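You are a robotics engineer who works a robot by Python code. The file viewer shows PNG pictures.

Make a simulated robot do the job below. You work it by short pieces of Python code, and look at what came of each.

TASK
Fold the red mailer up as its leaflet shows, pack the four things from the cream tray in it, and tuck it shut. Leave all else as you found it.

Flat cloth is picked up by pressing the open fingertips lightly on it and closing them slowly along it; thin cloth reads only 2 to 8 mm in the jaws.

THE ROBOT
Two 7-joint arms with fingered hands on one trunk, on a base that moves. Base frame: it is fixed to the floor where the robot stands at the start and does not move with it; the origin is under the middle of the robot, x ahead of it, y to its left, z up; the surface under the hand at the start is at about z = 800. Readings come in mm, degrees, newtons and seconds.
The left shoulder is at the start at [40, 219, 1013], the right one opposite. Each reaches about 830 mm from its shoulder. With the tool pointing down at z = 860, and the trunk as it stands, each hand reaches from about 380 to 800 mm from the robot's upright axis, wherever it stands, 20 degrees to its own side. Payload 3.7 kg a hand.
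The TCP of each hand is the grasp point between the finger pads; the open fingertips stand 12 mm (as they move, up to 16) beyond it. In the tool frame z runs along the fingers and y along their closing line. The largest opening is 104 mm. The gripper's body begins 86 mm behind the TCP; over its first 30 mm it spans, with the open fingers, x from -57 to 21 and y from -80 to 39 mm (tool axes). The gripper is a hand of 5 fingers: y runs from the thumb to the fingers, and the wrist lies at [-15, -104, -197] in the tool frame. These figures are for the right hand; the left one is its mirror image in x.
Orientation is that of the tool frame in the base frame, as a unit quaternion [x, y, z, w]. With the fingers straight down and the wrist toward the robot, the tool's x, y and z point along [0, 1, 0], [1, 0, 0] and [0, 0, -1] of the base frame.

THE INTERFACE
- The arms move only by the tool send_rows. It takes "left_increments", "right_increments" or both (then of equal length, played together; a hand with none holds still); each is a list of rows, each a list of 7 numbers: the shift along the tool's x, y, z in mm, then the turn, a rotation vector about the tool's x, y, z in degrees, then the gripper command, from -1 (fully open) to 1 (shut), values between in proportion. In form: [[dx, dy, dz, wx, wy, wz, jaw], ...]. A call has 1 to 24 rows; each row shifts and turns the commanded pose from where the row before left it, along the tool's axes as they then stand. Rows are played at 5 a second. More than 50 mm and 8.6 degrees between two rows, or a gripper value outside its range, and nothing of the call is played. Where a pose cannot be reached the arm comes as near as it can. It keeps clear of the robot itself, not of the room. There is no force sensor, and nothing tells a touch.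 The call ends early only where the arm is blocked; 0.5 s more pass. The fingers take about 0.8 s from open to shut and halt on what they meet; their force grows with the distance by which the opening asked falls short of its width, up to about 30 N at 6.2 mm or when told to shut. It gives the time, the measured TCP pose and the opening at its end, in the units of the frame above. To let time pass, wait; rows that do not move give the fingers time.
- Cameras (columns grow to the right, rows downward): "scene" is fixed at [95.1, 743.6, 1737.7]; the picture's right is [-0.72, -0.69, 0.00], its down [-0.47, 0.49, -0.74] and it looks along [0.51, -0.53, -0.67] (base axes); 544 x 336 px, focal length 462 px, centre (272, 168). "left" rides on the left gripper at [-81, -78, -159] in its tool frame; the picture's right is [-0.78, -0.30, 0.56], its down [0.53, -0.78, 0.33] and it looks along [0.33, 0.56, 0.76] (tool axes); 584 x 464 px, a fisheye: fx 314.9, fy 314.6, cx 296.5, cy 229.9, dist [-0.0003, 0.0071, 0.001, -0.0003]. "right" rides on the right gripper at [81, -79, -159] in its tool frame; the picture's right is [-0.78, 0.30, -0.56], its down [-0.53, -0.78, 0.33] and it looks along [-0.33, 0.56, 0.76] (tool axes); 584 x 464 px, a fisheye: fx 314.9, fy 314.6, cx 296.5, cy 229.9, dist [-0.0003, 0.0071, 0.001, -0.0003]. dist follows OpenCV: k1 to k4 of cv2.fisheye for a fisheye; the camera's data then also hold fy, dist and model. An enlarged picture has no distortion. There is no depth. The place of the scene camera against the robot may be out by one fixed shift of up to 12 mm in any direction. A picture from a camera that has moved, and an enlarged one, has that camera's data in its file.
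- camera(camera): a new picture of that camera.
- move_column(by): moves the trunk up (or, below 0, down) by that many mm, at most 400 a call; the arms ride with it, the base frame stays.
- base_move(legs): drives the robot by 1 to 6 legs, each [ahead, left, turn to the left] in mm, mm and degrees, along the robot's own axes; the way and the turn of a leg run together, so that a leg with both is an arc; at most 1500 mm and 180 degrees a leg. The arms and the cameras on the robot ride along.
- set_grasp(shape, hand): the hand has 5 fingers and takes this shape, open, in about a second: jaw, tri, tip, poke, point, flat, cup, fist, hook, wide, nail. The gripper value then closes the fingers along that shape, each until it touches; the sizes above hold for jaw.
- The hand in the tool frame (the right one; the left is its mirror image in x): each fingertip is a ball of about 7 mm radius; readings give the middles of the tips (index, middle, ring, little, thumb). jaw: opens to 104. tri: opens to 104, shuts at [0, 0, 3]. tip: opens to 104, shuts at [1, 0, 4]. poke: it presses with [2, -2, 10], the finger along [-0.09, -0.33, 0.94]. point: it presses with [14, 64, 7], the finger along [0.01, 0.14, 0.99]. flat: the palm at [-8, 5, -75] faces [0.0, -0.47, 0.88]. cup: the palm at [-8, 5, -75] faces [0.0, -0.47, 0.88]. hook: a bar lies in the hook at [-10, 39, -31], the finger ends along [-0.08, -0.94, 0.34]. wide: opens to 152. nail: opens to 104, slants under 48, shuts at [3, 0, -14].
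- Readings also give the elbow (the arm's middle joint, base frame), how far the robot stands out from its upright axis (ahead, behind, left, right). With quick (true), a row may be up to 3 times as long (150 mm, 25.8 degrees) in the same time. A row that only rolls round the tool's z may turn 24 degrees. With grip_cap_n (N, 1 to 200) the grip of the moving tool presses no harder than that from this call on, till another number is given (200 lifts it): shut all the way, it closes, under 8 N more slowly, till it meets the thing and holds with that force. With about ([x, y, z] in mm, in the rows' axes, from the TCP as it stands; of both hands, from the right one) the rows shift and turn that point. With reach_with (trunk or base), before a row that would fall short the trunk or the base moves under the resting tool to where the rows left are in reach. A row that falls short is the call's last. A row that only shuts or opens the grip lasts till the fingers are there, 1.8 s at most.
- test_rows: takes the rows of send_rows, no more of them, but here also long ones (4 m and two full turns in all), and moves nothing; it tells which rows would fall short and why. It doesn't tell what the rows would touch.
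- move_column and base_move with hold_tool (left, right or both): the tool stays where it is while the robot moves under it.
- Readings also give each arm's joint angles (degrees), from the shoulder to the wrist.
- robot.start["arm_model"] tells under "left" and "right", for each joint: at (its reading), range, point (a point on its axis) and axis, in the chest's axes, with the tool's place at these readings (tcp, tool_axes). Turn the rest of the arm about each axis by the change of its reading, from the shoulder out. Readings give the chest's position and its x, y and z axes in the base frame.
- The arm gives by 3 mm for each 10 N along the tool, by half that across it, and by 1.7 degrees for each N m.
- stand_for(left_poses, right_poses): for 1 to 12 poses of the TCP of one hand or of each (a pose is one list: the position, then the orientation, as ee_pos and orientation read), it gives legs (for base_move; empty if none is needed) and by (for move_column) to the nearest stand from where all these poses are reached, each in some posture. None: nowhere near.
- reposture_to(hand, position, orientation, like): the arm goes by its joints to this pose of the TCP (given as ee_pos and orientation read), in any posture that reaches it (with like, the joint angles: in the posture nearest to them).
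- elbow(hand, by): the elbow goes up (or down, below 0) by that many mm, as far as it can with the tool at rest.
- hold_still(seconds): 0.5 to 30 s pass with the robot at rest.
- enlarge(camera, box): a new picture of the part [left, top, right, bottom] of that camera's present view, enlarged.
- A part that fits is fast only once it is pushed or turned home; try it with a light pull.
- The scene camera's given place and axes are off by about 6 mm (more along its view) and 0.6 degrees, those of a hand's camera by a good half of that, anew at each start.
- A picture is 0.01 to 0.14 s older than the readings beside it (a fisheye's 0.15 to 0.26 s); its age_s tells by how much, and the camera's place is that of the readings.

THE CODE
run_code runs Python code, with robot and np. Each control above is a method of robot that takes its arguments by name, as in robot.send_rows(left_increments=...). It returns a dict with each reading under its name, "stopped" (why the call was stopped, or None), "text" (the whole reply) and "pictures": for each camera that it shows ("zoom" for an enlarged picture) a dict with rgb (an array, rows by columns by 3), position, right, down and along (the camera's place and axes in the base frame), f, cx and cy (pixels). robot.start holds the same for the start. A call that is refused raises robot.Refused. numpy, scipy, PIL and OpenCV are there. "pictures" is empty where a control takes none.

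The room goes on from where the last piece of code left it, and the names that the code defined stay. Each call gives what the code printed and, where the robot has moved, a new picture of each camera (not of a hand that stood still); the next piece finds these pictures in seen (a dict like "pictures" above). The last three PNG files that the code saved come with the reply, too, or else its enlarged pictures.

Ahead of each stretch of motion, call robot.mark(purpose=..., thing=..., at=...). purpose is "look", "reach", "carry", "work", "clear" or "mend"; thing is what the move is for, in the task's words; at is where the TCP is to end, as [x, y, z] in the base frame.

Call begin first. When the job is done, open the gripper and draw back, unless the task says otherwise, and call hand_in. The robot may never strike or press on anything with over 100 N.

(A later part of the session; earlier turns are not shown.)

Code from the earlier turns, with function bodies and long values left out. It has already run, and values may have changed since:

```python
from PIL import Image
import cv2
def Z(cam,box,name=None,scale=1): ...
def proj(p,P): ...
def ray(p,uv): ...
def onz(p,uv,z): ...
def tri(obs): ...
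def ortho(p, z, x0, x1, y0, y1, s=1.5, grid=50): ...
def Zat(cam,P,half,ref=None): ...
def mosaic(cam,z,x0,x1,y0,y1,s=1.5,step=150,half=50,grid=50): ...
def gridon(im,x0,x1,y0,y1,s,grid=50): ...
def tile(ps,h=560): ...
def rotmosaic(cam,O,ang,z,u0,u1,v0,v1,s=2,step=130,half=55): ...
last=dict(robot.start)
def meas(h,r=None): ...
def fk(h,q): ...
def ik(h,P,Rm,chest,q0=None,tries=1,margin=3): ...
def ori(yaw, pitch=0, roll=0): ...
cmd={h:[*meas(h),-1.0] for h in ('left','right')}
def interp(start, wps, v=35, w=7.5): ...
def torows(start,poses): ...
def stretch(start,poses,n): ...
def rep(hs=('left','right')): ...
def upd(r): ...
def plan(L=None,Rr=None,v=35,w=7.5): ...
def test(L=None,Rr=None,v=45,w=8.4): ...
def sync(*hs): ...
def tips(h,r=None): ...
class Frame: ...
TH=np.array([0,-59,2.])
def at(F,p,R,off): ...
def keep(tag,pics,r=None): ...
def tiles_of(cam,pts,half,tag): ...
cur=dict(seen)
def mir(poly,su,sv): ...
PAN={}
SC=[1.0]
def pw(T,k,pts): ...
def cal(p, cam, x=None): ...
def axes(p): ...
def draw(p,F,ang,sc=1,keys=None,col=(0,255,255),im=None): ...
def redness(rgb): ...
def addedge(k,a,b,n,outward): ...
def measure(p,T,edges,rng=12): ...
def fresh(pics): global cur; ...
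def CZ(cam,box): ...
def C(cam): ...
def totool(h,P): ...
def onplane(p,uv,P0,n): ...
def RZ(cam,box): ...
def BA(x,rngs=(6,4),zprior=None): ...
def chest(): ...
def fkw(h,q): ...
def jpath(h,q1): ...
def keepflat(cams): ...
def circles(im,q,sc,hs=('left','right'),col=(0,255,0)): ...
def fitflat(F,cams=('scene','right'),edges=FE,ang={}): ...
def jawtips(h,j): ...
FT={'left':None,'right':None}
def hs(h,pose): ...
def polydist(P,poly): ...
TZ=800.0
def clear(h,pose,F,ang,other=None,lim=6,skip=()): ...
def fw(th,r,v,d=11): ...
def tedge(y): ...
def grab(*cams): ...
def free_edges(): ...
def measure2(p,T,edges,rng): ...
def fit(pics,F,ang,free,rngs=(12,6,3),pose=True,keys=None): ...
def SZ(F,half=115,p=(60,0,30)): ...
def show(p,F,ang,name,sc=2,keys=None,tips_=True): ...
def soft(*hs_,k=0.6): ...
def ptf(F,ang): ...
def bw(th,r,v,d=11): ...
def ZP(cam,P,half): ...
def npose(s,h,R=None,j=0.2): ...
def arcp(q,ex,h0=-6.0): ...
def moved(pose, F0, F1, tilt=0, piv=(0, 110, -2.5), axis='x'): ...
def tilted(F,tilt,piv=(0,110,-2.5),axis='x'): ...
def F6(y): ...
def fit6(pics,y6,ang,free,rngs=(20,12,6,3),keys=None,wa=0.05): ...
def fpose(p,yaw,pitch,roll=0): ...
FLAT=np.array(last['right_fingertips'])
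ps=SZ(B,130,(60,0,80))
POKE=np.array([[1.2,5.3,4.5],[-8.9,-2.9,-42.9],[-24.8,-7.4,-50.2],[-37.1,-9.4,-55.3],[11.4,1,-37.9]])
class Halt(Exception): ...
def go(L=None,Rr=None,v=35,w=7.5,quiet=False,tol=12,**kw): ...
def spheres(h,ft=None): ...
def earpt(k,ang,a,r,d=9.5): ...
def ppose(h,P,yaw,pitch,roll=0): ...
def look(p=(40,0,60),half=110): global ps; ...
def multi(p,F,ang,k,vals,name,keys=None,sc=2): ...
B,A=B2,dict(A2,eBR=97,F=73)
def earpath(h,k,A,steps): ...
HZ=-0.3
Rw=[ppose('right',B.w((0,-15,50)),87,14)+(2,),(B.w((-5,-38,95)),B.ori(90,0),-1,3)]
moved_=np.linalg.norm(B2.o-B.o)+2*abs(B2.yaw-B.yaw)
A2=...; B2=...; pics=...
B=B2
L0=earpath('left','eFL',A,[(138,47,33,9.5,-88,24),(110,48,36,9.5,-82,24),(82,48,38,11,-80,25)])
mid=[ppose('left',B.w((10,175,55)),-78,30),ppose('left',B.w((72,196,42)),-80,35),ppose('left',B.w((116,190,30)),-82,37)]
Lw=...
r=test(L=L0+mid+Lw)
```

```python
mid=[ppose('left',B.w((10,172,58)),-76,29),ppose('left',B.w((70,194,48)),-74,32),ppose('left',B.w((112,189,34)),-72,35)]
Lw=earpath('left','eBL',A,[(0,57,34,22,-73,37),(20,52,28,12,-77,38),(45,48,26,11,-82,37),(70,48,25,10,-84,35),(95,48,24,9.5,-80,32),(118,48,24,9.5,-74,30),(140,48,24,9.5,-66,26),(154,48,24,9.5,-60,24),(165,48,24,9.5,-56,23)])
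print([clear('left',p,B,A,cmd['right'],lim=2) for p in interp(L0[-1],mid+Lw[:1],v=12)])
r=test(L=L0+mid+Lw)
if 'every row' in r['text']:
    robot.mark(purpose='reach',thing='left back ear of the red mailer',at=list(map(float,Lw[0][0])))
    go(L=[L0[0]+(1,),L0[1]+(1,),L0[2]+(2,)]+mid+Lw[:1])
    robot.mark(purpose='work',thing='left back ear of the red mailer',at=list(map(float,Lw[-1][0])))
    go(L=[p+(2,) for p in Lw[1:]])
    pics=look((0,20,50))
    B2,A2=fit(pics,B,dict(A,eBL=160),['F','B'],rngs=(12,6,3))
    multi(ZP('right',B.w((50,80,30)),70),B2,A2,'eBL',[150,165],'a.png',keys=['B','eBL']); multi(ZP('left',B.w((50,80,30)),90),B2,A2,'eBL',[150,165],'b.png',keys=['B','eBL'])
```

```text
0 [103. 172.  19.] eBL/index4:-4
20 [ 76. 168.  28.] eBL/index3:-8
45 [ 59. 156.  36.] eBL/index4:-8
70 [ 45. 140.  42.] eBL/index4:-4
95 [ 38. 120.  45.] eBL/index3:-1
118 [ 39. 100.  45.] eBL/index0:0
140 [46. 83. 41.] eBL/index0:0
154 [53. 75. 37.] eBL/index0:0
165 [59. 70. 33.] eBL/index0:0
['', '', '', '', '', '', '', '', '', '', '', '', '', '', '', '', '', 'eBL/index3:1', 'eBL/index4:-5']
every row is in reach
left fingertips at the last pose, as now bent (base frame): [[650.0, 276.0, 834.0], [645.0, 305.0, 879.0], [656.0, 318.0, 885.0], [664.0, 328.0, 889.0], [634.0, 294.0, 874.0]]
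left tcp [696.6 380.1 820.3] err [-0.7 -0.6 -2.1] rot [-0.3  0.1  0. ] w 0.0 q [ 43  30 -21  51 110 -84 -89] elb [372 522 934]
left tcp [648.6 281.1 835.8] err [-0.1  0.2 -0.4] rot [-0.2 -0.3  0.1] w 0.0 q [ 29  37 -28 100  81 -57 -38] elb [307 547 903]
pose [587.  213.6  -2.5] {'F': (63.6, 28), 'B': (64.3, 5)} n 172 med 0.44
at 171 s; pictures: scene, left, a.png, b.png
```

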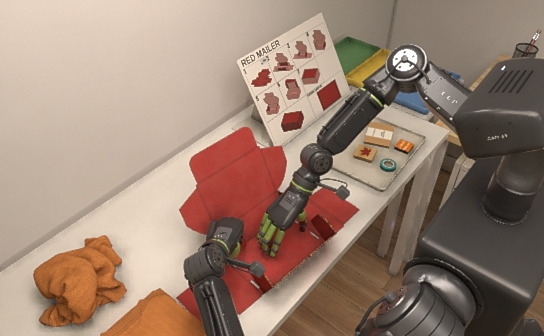

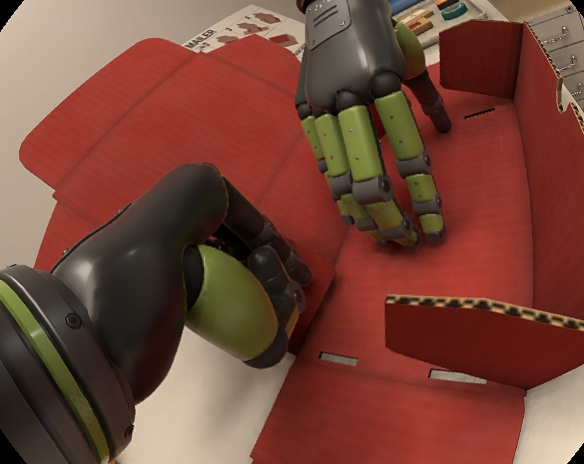

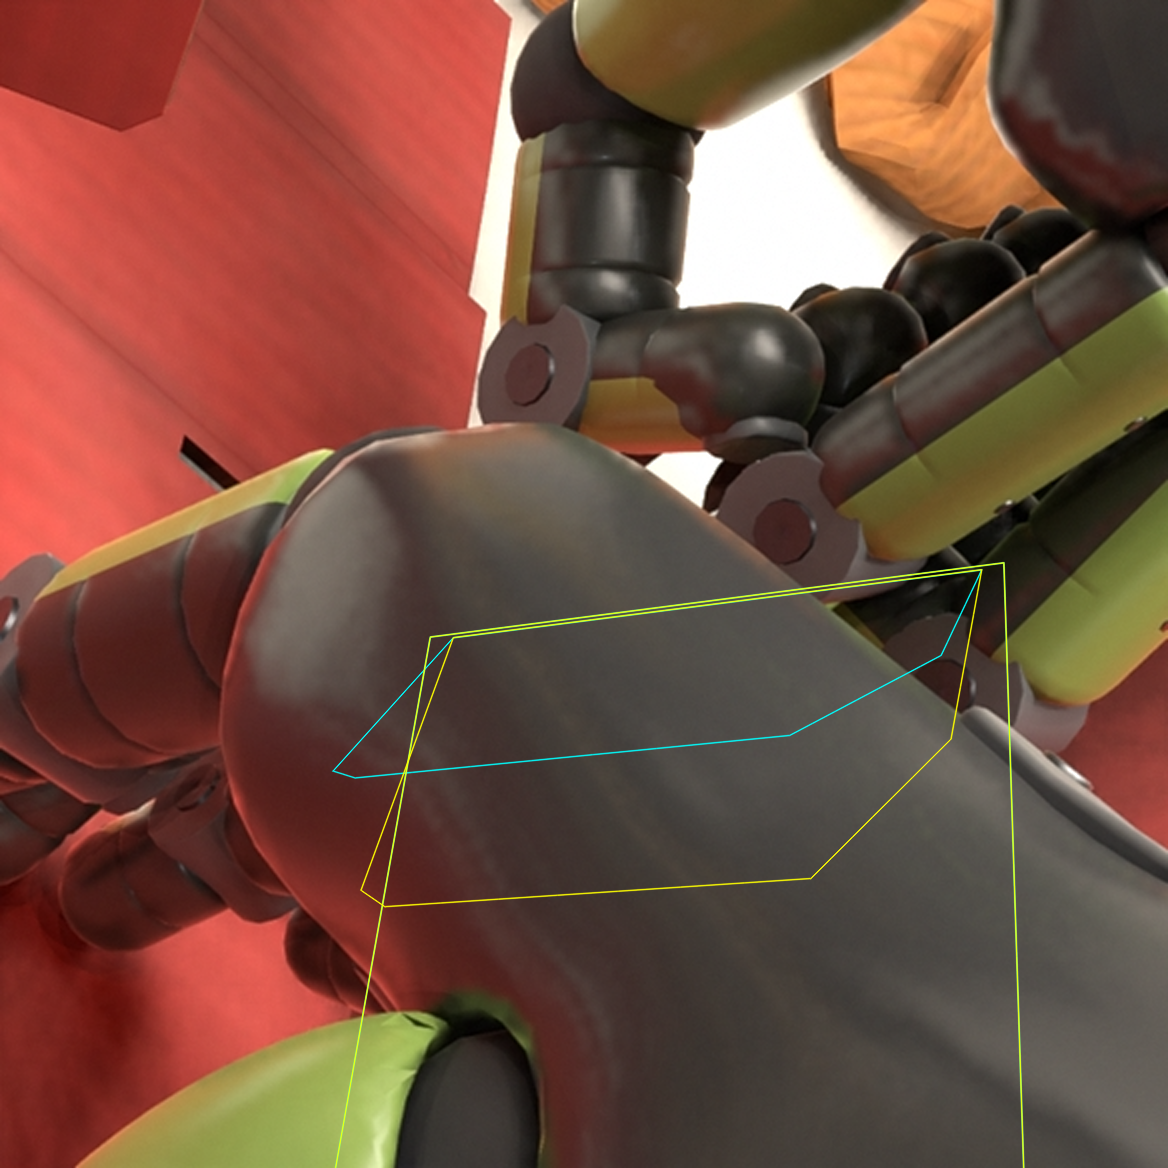

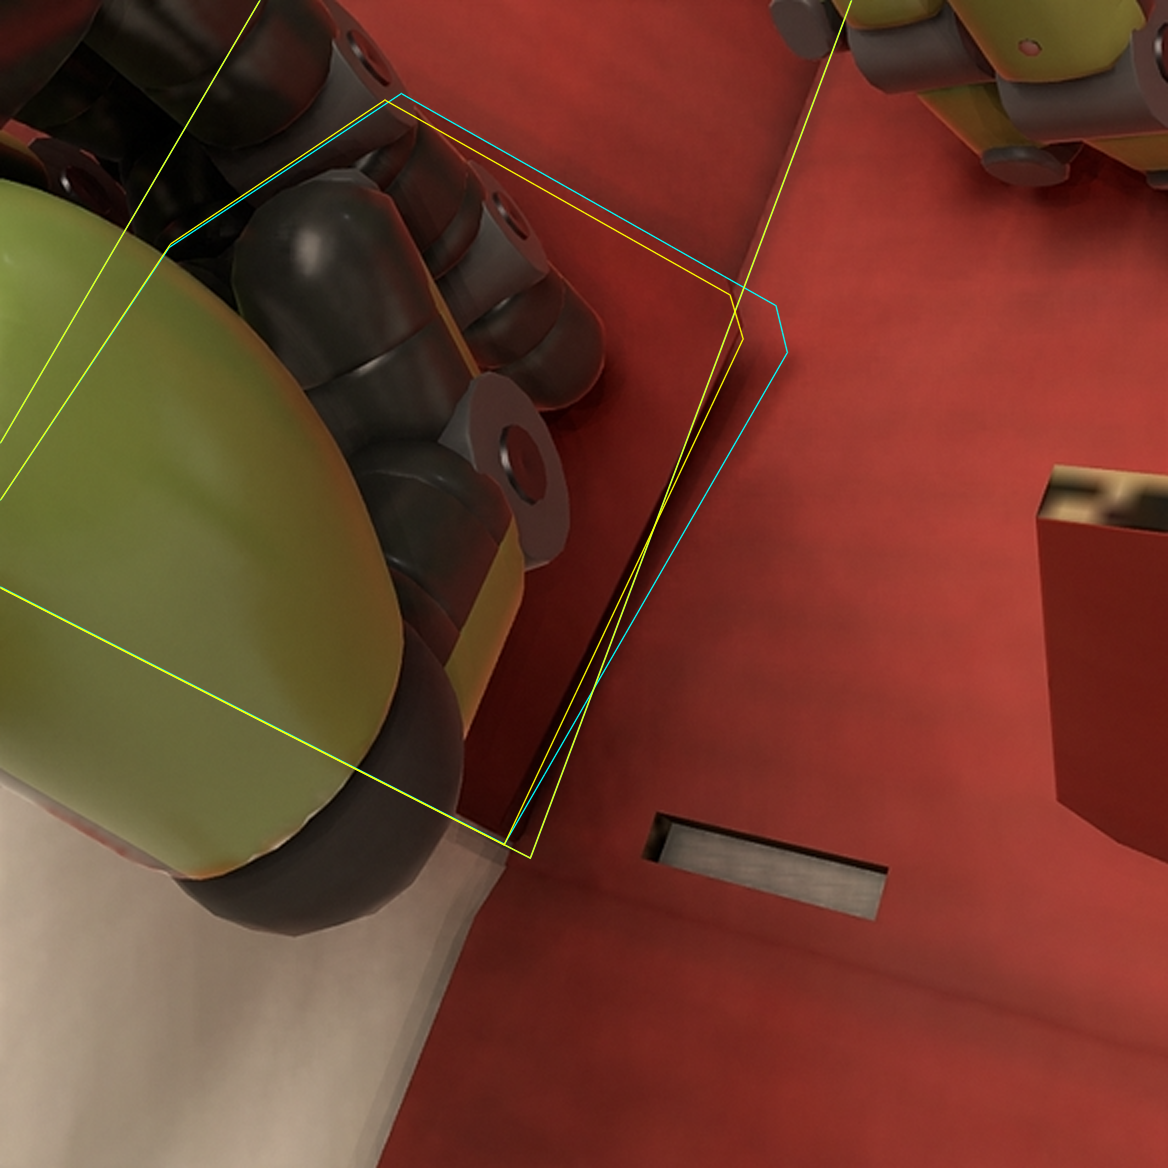

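```python
B=B2; A.update(F=64,B=64); soft('left',k=0.4)
L0=earpath('left','eBL',A,[(140,48,24,9.5,-64,26),(112,48,24,9.5,-70,28),(80,48,30,12,-66,28)])
A['eBL']=89
pw_=(B.w((5,185,85)),B.ori(0,0,-50),-1.0)
Lw=[L0[0]+(1,),L0[1]+(1,),L0[2]+(2,),(B.w((28,165,70)),B.ori(-40,15,-18),-1.0),pw_]
print([clear('left',p,B,A,cmd['right'],lim=2) for p in interp(cmd['left'],Lw)])
r=test(L=Lw)
if 'every row' in r['text']:
    robot.mark(purpose='reach',thing='front and back walls of the red mailer',at=list(map(float,pw_[0])))
    go(L=Lw); soft('left',k=0.6)
    upd(robot.set_grasp(shape='wide',hand='left'))
    pics=look((0,60,50)); WIDE=np.array(last['left_fingertips']); print(WIDE,last['left_grip_width'])
    B2,A2=fit(pics,B,A,['F','B'],rngs=(12,6,3))
    q=ZP('right',meas('left')[0],110); Image.fromarray(circles(cv2.resize(q['rgb'],None,fx=2,fy=2,interpolation=cv2.INTER_CUBIC),q,2)).save('a.png')
    show(C('left'),B2,A2,'b.png'); show(ps,B2,A2,'c.png')
```

```text
140 [43. 83. 40.] eBL/index0:-0
112 [ 35. 105.  44.] eBL/index0:-0
80 [ 40. 134.  48.] eBL/index4:-3
['eBL/little33:-8', 'eBL/ring22:-7', 'eBL/middle14:-8', 'eBL/index4:-8', '', '', '', '', '', '', '', '', '', '', '', '']
every row is in reach
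left fingertips at the last pose, as now bent (base frame): [[599.0, 395.0, 890.0], [599.0, 440.0, 912.0], [596.0, 457.0, 905.0], [595.0, 469.0, 899.0], [598.0, 426.0, 920.0]]
left tcp [600.6 399.  887.7] err [ 0.5  0.8 -0.4] rot [-0.   0.3 -0.3] w 0.0 q [ 14  60 -14 105  98 -51  21] elb [218 629 968]
[[ -5.   80.9 -12.6]
 [ 11.4  80.8 -11.5]
 [ 27.8  78.  -13.7]
 [ 45.5  68.7 -27.9]
 [  0.9 -79.5 -11.5]] 146.6
pose [587.2 214.1  -2.5] {'F': (63.1, 36), 'B': (62.6, 6)} n 227 med 0.56
at 178 s; pictures: scene, left, a.png, b.png, c.png
```

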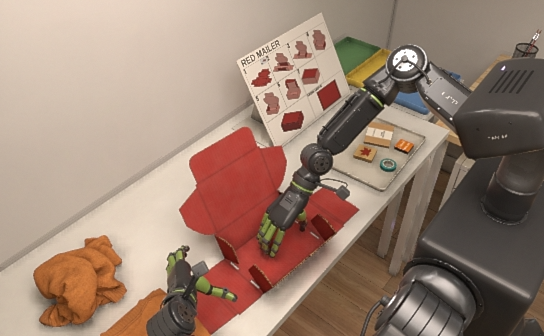

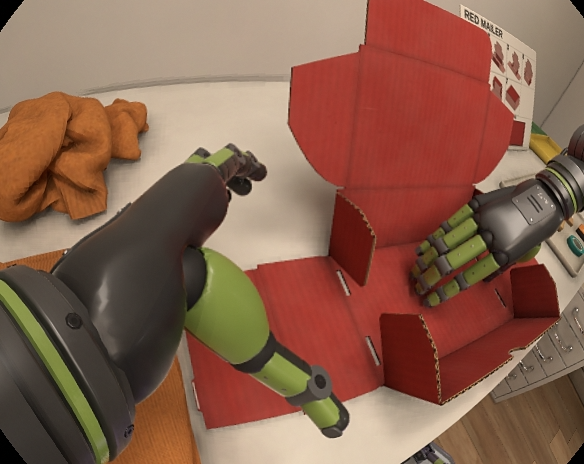

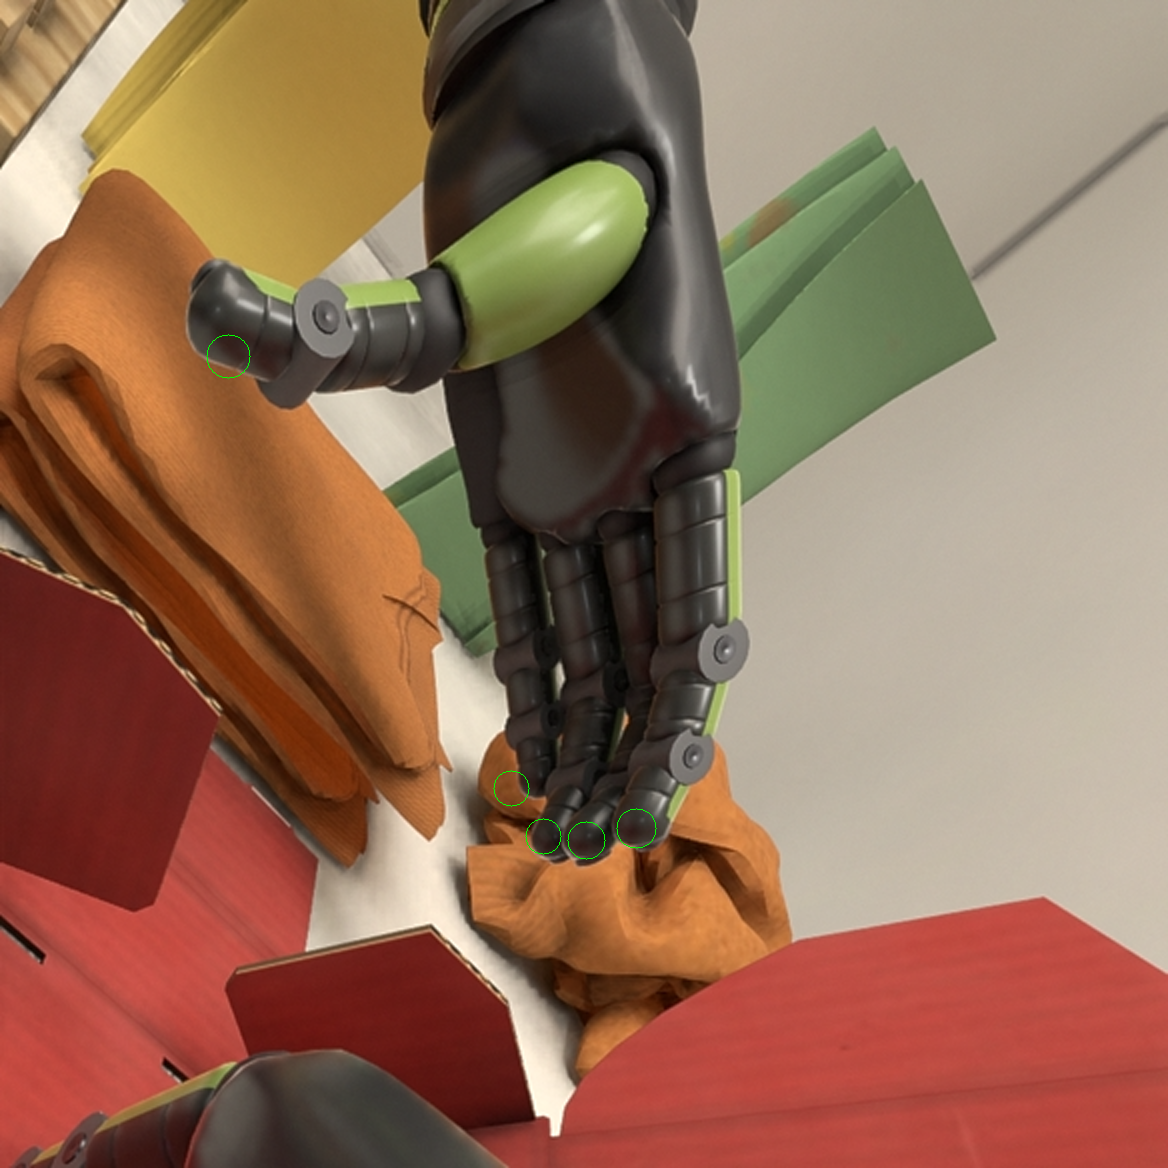

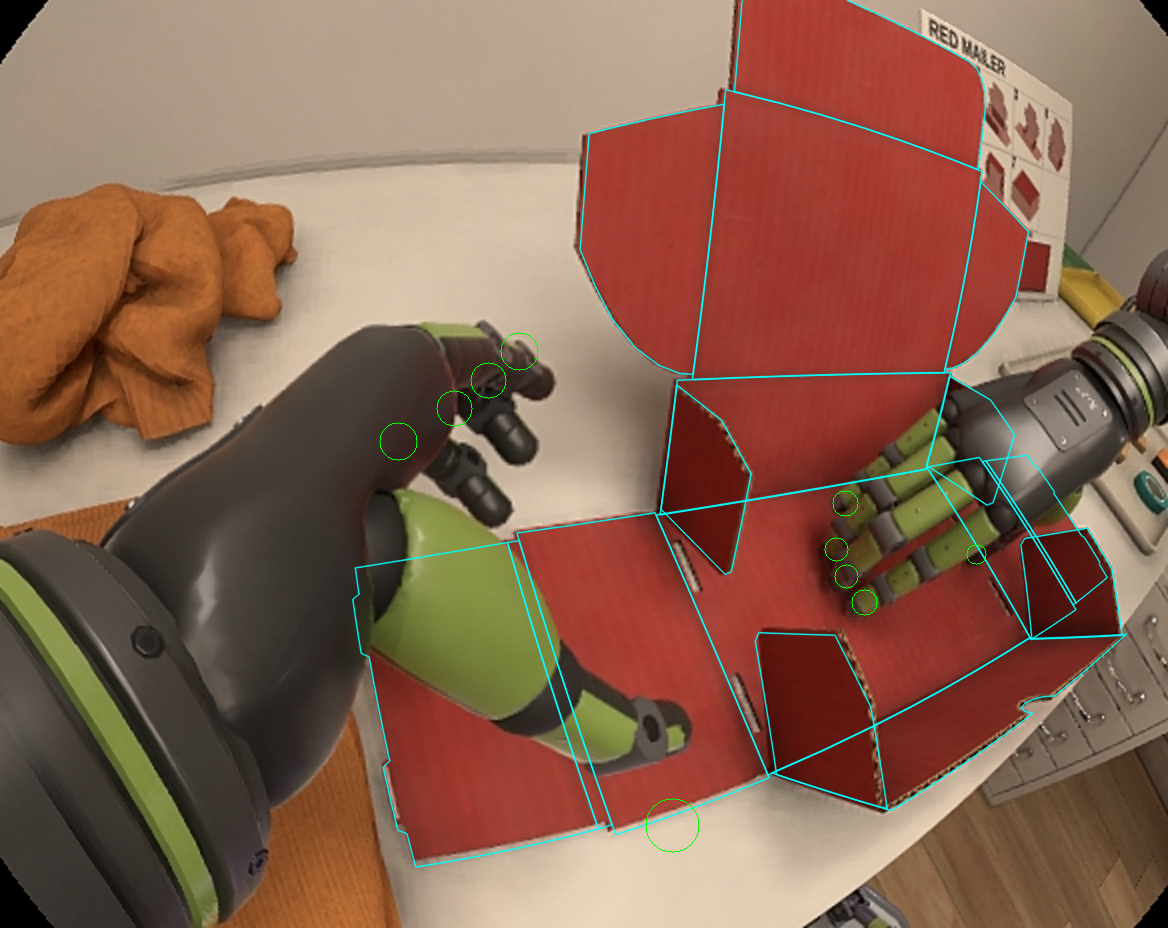

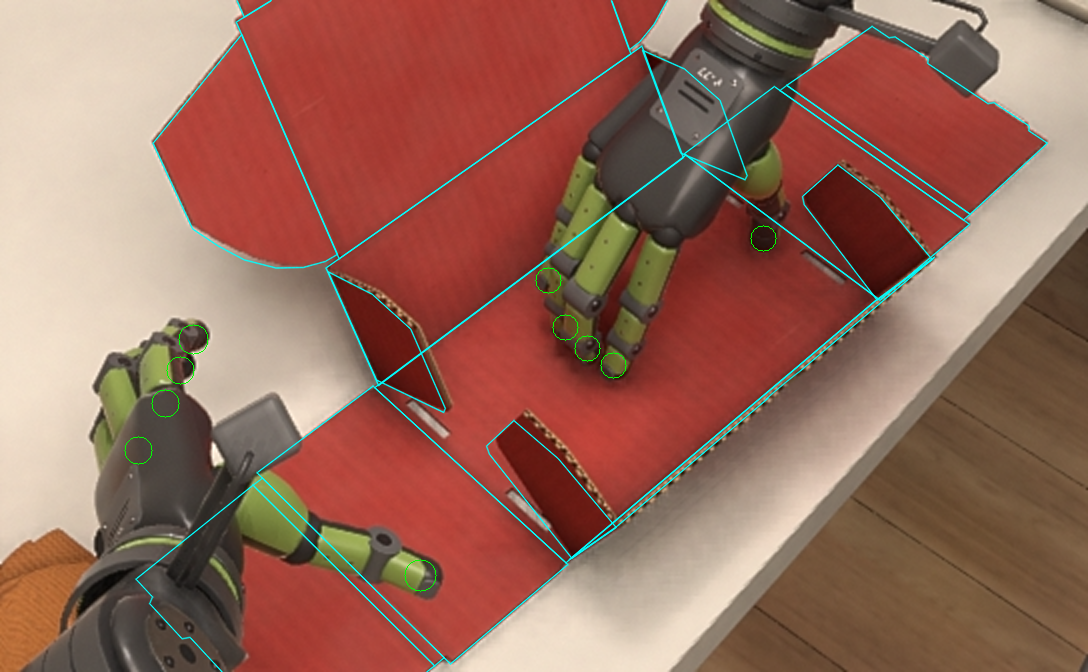

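```python
import inspect
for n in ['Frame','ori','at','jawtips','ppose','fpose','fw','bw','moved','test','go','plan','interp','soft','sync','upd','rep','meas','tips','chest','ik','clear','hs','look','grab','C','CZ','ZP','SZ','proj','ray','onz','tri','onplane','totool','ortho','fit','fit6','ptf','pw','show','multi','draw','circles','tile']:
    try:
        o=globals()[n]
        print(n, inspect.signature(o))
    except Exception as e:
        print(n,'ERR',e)
print(A2, B2.__dict__)
print({k:v for k,v in last.items() if k not in ('pictures','text')})
```

```text
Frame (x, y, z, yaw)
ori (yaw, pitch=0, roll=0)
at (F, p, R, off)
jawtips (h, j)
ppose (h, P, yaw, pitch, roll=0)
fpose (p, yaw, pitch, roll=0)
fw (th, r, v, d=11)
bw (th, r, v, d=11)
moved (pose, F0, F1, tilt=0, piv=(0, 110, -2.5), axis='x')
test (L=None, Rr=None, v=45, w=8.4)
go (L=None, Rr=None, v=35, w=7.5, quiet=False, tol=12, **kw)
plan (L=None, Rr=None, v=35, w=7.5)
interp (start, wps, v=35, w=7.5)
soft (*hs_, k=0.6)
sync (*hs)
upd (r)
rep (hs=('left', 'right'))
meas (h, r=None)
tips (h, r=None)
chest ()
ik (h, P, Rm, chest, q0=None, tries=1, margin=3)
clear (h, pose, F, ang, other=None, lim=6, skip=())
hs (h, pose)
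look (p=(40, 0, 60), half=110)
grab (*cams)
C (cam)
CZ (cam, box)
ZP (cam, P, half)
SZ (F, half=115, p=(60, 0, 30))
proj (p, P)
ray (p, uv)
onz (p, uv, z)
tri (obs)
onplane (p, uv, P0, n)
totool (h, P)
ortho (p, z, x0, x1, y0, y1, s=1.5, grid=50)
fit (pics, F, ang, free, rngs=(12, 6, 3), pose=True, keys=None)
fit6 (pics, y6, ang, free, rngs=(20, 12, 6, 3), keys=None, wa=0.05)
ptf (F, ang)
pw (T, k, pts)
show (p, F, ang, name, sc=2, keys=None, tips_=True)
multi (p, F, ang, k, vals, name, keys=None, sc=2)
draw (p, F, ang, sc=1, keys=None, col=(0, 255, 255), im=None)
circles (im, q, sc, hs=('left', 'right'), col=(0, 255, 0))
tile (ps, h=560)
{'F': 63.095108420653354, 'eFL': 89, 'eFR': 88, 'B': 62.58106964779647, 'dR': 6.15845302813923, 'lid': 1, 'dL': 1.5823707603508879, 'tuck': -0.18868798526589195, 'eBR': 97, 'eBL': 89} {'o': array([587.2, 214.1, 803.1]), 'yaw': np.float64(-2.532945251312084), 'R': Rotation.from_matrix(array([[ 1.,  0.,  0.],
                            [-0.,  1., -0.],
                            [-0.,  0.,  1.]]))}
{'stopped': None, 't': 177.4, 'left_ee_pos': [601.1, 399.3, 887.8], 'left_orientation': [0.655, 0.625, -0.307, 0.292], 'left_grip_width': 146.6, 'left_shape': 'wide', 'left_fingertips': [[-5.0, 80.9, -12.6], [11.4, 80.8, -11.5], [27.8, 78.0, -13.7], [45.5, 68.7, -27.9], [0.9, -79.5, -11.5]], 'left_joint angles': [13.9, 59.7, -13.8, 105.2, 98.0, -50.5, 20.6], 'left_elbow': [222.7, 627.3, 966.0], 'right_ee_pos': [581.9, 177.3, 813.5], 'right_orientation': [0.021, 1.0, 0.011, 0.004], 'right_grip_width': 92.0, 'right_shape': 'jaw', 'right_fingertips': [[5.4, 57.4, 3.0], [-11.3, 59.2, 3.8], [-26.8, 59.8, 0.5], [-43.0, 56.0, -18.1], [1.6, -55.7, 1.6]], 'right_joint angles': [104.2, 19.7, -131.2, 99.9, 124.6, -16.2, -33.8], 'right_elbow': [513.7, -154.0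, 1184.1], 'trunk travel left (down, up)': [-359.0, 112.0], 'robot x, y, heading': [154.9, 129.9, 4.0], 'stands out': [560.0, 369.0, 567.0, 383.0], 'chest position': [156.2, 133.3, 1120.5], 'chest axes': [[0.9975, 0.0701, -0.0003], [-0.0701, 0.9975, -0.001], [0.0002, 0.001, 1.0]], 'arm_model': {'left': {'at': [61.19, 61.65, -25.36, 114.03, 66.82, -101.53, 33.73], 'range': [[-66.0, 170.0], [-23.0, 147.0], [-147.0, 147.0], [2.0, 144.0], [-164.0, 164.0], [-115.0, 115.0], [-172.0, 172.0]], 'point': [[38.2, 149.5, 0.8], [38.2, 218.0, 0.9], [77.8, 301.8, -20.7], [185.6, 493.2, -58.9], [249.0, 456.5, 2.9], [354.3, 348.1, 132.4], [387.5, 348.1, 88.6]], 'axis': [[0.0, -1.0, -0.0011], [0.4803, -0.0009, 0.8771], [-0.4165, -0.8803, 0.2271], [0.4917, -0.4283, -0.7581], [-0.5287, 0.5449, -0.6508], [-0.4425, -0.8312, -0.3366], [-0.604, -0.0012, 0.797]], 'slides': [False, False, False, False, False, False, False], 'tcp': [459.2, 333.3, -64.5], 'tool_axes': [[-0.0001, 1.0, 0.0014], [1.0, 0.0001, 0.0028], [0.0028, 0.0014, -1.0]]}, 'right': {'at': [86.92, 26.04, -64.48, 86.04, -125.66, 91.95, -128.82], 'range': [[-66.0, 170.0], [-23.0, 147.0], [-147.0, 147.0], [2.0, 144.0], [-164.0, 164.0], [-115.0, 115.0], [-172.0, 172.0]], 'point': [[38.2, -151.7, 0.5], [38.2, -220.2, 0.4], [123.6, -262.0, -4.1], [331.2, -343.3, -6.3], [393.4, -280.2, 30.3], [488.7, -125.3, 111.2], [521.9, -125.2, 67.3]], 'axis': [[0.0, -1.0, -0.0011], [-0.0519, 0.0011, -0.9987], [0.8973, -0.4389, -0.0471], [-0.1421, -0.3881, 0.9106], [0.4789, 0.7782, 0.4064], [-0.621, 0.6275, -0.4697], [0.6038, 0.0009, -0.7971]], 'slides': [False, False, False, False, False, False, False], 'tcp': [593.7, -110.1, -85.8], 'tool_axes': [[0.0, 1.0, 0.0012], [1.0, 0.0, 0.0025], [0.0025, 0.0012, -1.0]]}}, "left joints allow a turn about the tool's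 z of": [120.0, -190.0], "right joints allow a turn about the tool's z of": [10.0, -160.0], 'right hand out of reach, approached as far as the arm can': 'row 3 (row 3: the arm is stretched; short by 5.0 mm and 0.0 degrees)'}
at 178 s; pictures: none, as the robot has not moved
```

```python
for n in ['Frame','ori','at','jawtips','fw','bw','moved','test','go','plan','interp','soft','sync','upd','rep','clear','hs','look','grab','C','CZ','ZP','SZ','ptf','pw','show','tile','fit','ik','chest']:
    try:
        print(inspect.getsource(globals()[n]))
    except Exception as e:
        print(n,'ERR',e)
B=B2
ps=look((0,0,40),200)
```

```text
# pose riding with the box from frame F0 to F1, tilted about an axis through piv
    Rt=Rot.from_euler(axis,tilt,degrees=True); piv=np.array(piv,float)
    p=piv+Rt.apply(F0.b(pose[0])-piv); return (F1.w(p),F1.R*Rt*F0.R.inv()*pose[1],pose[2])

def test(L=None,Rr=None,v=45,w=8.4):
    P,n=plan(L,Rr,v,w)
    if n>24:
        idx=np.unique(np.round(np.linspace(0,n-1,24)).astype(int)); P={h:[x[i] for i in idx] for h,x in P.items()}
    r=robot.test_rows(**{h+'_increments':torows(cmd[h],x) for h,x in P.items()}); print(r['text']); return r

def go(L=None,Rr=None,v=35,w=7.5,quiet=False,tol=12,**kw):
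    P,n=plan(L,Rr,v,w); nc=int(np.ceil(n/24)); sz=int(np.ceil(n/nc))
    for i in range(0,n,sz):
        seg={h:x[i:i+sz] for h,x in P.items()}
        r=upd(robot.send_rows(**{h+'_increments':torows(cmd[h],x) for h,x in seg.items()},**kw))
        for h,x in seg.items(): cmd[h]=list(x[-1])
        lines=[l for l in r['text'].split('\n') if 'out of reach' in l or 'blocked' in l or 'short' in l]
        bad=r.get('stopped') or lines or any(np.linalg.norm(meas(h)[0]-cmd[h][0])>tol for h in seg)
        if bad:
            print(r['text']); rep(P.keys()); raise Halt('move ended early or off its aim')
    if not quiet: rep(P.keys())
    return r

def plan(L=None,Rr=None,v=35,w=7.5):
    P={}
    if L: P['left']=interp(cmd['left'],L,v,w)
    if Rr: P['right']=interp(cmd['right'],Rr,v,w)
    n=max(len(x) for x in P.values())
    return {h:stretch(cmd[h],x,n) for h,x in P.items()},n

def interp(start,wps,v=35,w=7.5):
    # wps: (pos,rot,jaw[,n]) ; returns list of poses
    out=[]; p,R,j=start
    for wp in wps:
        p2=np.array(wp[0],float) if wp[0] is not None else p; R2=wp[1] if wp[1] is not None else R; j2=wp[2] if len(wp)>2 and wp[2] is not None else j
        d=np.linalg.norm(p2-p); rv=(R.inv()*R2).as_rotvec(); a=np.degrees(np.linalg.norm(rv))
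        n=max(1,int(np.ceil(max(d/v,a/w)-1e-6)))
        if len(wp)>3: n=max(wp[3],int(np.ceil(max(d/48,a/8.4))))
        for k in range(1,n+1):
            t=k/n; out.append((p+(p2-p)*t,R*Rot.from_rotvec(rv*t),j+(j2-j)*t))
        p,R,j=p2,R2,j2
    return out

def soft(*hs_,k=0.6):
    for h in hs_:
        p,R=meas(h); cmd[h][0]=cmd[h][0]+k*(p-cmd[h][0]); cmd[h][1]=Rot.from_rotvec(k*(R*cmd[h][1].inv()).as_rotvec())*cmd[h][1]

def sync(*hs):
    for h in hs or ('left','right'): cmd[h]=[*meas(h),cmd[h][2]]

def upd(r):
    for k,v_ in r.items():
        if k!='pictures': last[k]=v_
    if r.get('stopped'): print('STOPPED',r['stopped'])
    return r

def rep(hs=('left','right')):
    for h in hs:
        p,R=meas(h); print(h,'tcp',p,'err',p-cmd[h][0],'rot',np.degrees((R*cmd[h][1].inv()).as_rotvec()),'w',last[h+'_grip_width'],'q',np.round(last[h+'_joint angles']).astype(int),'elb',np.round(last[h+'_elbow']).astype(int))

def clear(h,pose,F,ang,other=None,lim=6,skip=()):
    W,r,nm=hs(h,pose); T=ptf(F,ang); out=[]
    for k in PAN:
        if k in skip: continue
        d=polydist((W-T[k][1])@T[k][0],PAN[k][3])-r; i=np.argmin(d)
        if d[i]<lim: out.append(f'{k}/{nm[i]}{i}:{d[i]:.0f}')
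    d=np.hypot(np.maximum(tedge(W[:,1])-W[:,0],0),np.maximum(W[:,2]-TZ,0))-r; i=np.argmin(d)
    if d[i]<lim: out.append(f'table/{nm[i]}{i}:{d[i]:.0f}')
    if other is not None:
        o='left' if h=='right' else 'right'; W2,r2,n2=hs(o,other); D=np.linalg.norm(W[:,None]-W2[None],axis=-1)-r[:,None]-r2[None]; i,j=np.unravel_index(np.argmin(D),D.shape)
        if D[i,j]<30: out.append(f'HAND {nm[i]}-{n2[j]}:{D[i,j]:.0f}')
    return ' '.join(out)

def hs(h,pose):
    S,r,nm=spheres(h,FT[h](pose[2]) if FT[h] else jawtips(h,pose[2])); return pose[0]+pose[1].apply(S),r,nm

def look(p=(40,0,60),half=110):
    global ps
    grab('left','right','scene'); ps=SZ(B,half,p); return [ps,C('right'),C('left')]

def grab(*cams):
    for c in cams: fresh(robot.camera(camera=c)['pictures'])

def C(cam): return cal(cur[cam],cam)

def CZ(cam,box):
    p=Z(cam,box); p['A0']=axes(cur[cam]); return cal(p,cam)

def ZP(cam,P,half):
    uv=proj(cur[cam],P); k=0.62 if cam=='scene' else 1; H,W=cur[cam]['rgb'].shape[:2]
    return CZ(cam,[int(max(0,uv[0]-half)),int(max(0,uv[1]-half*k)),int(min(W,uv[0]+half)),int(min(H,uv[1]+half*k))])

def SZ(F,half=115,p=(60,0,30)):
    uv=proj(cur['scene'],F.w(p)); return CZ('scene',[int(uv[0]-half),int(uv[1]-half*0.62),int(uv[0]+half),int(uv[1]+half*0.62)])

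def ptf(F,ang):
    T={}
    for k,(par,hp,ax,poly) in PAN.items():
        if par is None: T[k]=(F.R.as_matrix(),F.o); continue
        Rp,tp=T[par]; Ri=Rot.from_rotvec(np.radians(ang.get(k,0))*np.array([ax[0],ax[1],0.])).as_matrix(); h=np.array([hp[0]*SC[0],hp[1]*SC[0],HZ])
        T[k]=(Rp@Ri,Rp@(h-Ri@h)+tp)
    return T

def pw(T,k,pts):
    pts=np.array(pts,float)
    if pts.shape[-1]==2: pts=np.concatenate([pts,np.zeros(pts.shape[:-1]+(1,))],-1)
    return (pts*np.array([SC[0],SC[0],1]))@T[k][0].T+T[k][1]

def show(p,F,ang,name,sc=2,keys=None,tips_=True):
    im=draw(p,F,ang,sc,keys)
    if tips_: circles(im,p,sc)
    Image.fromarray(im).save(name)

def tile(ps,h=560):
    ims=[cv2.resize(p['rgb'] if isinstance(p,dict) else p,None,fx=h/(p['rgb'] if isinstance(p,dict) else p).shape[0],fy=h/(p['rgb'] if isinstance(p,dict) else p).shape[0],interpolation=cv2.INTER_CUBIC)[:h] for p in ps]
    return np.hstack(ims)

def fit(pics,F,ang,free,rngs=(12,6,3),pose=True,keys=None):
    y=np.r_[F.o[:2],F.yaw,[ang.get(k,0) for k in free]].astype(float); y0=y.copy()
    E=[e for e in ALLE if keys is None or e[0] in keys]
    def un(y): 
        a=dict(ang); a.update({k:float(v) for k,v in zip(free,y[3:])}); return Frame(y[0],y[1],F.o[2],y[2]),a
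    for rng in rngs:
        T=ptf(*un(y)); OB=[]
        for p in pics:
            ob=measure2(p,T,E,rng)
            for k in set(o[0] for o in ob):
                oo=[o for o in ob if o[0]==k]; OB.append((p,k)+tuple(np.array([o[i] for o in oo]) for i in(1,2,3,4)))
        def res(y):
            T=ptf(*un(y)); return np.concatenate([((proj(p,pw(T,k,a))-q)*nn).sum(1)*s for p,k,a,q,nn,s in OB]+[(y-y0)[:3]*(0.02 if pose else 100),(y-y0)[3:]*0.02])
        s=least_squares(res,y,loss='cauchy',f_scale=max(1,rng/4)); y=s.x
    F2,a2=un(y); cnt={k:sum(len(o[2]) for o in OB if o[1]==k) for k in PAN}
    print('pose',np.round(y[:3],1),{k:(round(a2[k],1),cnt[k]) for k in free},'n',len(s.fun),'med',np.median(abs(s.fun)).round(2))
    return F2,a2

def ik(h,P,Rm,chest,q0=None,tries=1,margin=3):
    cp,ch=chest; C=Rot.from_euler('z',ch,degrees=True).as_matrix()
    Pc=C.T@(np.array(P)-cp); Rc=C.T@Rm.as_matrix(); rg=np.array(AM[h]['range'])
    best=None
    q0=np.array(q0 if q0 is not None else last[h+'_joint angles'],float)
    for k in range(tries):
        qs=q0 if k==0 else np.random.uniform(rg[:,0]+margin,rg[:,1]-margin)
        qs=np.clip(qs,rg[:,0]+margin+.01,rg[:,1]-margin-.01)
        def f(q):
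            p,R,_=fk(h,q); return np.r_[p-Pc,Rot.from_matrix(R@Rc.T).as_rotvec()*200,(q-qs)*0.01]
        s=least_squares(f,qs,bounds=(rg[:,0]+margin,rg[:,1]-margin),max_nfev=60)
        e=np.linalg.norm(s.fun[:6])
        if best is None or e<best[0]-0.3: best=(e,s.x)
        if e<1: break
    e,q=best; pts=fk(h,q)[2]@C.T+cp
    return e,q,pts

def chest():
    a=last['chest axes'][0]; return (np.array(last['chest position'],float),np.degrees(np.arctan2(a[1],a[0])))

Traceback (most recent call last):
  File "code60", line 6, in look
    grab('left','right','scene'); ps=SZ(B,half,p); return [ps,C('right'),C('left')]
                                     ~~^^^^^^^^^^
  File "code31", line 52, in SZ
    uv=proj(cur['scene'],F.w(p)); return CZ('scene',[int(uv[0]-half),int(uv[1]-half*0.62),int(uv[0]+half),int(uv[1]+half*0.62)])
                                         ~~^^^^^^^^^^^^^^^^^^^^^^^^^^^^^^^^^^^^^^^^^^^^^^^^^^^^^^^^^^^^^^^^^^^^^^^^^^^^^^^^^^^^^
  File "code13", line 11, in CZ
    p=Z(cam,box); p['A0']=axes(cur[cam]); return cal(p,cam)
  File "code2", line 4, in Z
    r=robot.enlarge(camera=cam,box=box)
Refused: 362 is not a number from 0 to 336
at 181 s; pictures: none, as the robot has not moved
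```

```python
B=B2
pics=look((0,0,40),130)
Image.fromarray(tile([cur['scene'],pics[0]],500)).save('a.png')
Image.fromarray(tile(pics[1:],600)).save('b.png')
print(PAN.keys()); 
for k,v_ in PAN.items(): print(k,v_)
print(HZ,SC,TZ)
print(last['left_fingertips'])
import re
```

```text
dict_keys(['floor', 'F', 'B', 'lid', 'tuck', 'eFL', 'eBL', 'dL', 'oL', 'sL', 'iL', 'eFR', 'eBR', 'dR', 'oR', 'sR', 'iR'])
floor (None, None, None, [(-69.7, -111.3), (-69.7, 111.3), (69.7, 111.3), (69.7, -111.3)])
F ('floor', (-69.7, 0), (0, 1), [(-69.7, -109), (-69.7, 109), (-141.2, 109), (np.float64(-141.2), np.float64(11.0)), (np.float64(-135.7), np.float64(9.526279441628827)), (np.float64(-131.67372055837117), np.float64(5.500000000000001)), (np.float64(-130.2), np.float64(6.735557395310443e-16)), (np.float64(-131.67372055837117), np.float64(-5.499999999999997)), (np.float64(-135.7), np.float64(-9.526279441628823)), (np.float64(-141.2), np.float64(-11.0)), (-141.2, -109)])
B ('floor', (69.7, 0), (0, -1), [(69.7, -109), (69.7, 109), (141.2, 109), (141.2, -109)])
lid ('B', (141.2, 0), (0, -1), [(141.2, -100.7), (141.2, 100.7), (276.5, 100.7), (276.5, -100.7)])
tuck ('lid', (276.5, 0), (0, -1), [(276.5, -96), (276.5, 96), (np.float64(319.5), np.float64(96.0)), (np.float64(327.919035512032), np.float64(94.32534971524831)), (np.float64(335.05634918610406), np.float64(89.55634918610404)), (np.float64(339.8253497152483), np.float64(82.41903551203198)), (np.float64(341.5), np.float64(74.0)), (np.float64(341.5), np.float64(-74.0)), (np.float64(339.8253497152483), np.float64(-82.41903551203198)), (np.float64(335.05634918610406), np.float64(-89.55634918610404)), (np.float64(327.919035512032), np.float64(-94.32534971524831)), (np.float64(319.5), np.float64(-96.0))])
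eFL ('F', (0, 109), (1, 0), [(-72.8, 109), (-72.8, 170.5), (-76.5, 174.3), (-123, 174.3), (-136, 148.5), (-138.7, 109)])
eBL ('B', (0, 109), (1, 0), [(72.8, 109), (72.8, 170.5), (76.5, 174.3), (123, 174.3), (136, 148.5), (138.7, 109)])
dL ('lid', (0, 100.7), (1, 0), [(143.8, 100.7), (144.5, 108), (149, 120), (157.5, 133), (171, 146), (185, 155), (200, 163), (247.7, 163), (269.7, 100.7)])
oL ('floor', (0, 111.3), (1, 0), [(-71, 111.3), (-71, 184.3), (71, 184.3), (71, 111.3)])
sL ('oL', (0, 184.3), (1, 0), [(-66.7, 184.3), (-66.7, 190), (66.7, 190), (66.7, 184.3)])
iL ('sL', (0, 190), (1, 0), [(-66.7, 190), (-64, 260.5), (-51, 260.5), (-49, 263.5), (-24, 263.5), (-22, 260.5), (22, 260.5), (24, 263.5), (49, 263.5), (51, 260.5), (64, 260.5), (66.7, 190)])
eFR ('F', (0, -109), (-1, 0), [(-72.8, -109), (-72.8, -170.5), (-76.5, -174.3), (-123, -174.3), (-136, -148.5), (-138.7, -109)])
eBR ('B', (0, -109), (-1, 0), [(72.8, -109), (72.8, -170.5), (76.5, -174.3), (123, -174.3), (136, -148.5), (138.7, -109)])
dR ('lid', (0, -100.7), (-1, 0), [(143.8, -100.7), (144.5, -108), (149, -120), (157.5, -133), (171, -146), (185, -155), (200, -163), (247.7, -163), (269.7, -100.7)])
oR ('floor', (0, -111.3), (-1, 0), [(-71, -111.3), (-71, -184.3), (71, -184.3), (71, -111.3)])
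sR ('oR', (0, -184.3), (-1, 0), [(-66.7, -184.3), (-66.7, -190), (66.7, -190), (66.7, -184.3)])
iR ('sR', (0, -190), (-1, 0), [(-66.7, -190), (-64, -260.5), (-51, -260.5), (-49, -263.5), (-24, -263.5), (-22, -260.5), (22, -260.5), (24, -263.5), (49, -263.5), (51, -260.5), (64, -260.5), (66.7, -190)])
-0.3 [np.float64(0.988056358597468)] 800.0
[[-5.0, 80.9, -12.6], [11.4, 80.8, -11.5], [27.8, 78.0, -13.7], [45.5, 68.7, -27.9], [0.9, -79.5, -11.5]]
at 183 s; pictures: a.png, b.png
```

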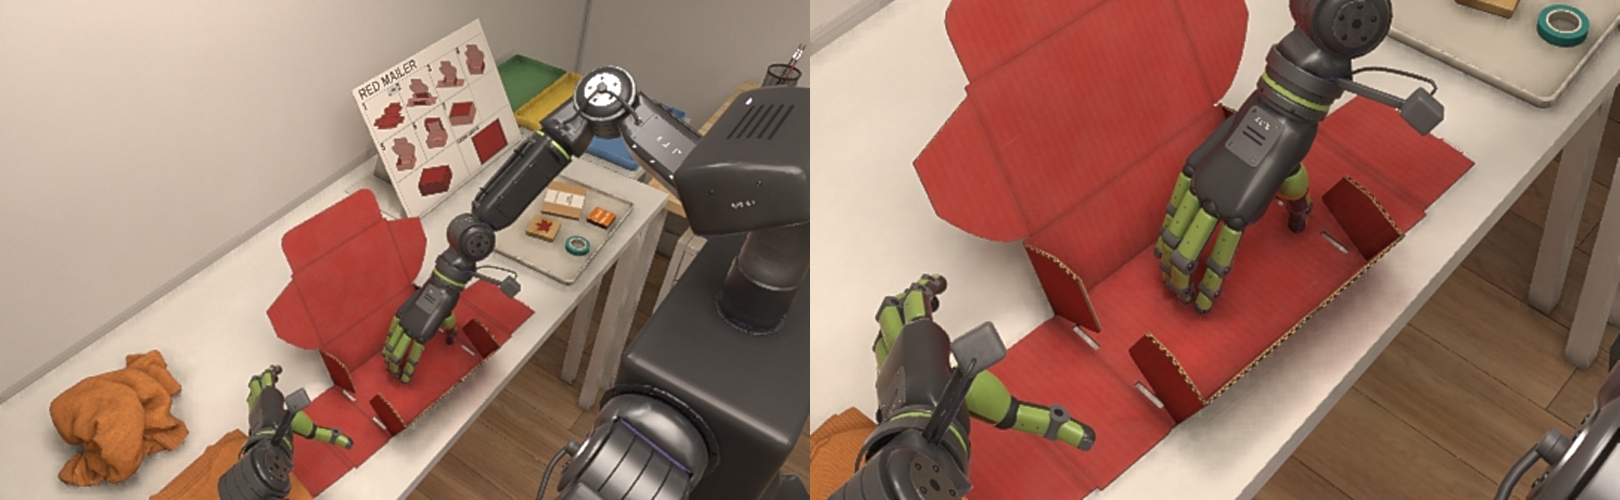

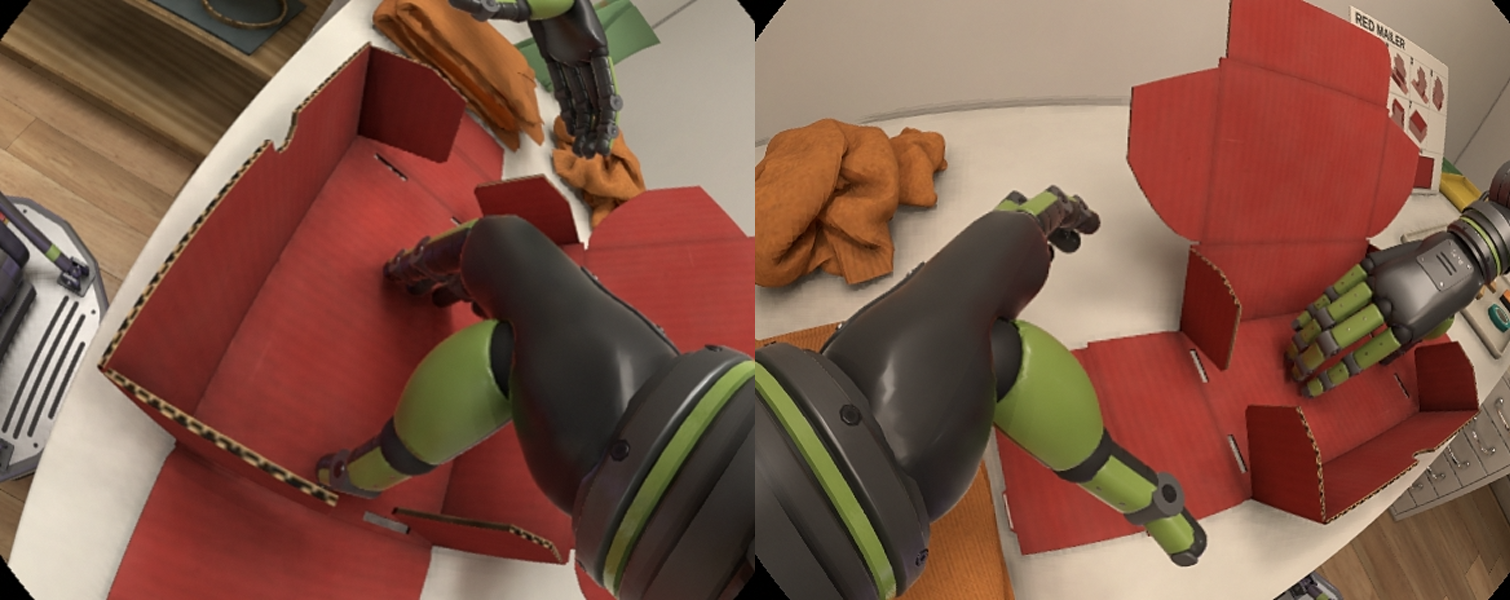

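```python
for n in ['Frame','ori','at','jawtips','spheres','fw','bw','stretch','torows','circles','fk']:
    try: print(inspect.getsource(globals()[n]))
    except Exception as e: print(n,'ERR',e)
print('POKE',POKE); print('FLAT',FLAT); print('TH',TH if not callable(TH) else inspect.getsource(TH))
r=robot.camera(camera='left'); print([k for k in r.keys()]); print(r.get('left_fingertips'),r.get('left_grip_width'))
```

```text
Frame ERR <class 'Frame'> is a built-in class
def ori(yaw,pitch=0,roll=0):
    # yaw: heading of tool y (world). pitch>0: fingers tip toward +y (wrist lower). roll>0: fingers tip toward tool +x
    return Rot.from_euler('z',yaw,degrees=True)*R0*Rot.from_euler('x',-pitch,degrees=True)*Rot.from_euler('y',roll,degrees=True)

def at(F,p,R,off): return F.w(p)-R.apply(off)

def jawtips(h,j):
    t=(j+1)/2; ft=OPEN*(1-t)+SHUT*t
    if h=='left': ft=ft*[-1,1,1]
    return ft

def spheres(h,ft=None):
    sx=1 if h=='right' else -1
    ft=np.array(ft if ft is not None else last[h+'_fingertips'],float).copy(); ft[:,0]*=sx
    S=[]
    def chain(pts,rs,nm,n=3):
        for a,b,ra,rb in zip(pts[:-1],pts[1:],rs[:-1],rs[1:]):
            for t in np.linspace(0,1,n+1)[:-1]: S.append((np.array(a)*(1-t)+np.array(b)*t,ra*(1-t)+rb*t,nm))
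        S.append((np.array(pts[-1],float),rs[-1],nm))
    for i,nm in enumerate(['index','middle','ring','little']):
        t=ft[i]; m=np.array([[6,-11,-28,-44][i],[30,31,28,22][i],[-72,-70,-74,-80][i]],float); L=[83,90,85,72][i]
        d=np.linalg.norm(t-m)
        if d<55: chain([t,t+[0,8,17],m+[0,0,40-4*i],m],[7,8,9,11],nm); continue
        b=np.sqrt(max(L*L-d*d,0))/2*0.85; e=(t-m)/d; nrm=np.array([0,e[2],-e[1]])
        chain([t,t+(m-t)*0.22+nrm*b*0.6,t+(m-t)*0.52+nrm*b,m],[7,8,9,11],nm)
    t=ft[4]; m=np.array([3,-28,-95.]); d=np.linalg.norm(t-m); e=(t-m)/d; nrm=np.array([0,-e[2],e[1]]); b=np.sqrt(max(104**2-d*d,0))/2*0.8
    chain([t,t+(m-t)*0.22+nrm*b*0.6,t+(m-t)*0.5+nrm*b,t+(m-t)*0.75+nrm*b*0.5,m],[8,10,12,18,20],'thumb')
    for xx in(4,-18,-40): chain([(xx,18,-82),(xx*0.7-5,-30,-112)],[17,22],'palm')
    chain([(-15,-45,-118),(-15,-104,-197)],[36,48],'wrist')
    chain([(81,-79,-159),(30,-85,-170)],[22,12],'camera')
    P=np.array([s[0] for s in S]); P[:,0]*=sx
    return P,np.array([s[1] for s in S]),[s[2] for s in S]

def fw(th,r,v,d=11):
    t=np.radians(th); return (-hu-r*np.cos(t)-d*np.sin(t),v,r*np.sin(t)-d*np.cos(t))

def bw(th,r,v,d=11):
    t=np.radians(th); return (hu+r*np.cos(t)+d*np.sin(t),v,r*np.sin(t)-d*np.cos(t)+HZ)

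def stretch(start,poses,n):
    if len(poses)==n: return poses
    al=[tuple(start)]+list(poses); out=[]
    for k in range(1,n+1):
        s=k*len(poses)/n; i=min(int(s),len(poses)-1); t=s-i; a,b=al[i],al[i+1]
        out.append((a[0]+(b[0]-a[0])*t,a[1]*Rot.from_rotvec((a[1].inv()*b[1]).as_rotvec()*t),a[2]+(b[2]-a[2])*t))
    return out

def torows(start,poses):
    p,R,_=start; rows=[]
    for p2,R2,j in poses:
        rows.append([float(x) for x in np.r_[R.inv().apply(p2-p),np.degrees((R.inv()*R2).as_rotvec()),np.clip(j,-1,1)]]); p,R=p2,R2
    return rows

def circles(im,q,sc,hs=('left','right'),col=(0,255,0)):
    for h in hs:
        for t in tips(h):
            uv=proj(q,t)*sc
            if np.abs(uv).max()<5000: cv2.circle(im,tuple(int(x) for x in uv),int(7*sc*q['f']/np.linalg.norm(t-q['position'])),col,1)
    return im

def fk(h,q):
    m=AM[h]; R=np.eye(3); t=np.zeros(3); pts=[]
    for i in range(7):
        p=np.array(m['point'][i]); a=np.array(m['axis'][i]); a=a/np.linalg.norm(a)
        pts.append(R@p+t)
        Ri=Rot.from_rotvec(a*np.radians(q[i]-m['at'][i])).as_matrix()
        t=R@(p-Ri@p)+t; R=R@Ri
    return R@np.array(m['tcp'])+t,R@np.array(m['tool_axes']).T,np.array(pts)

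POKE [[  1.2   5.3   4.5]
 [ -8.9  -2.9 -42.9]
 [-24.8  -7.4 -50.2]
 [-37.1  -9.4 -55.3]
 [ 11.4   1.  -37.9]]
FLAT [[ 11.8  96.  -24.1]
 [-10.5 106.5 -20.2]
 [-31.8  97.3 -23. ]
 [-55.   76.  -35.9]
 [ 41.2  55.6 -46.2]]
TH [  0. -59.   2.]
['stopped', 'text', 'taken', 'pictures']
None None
at 185 s; pictures: none, as the robot has not moved
```

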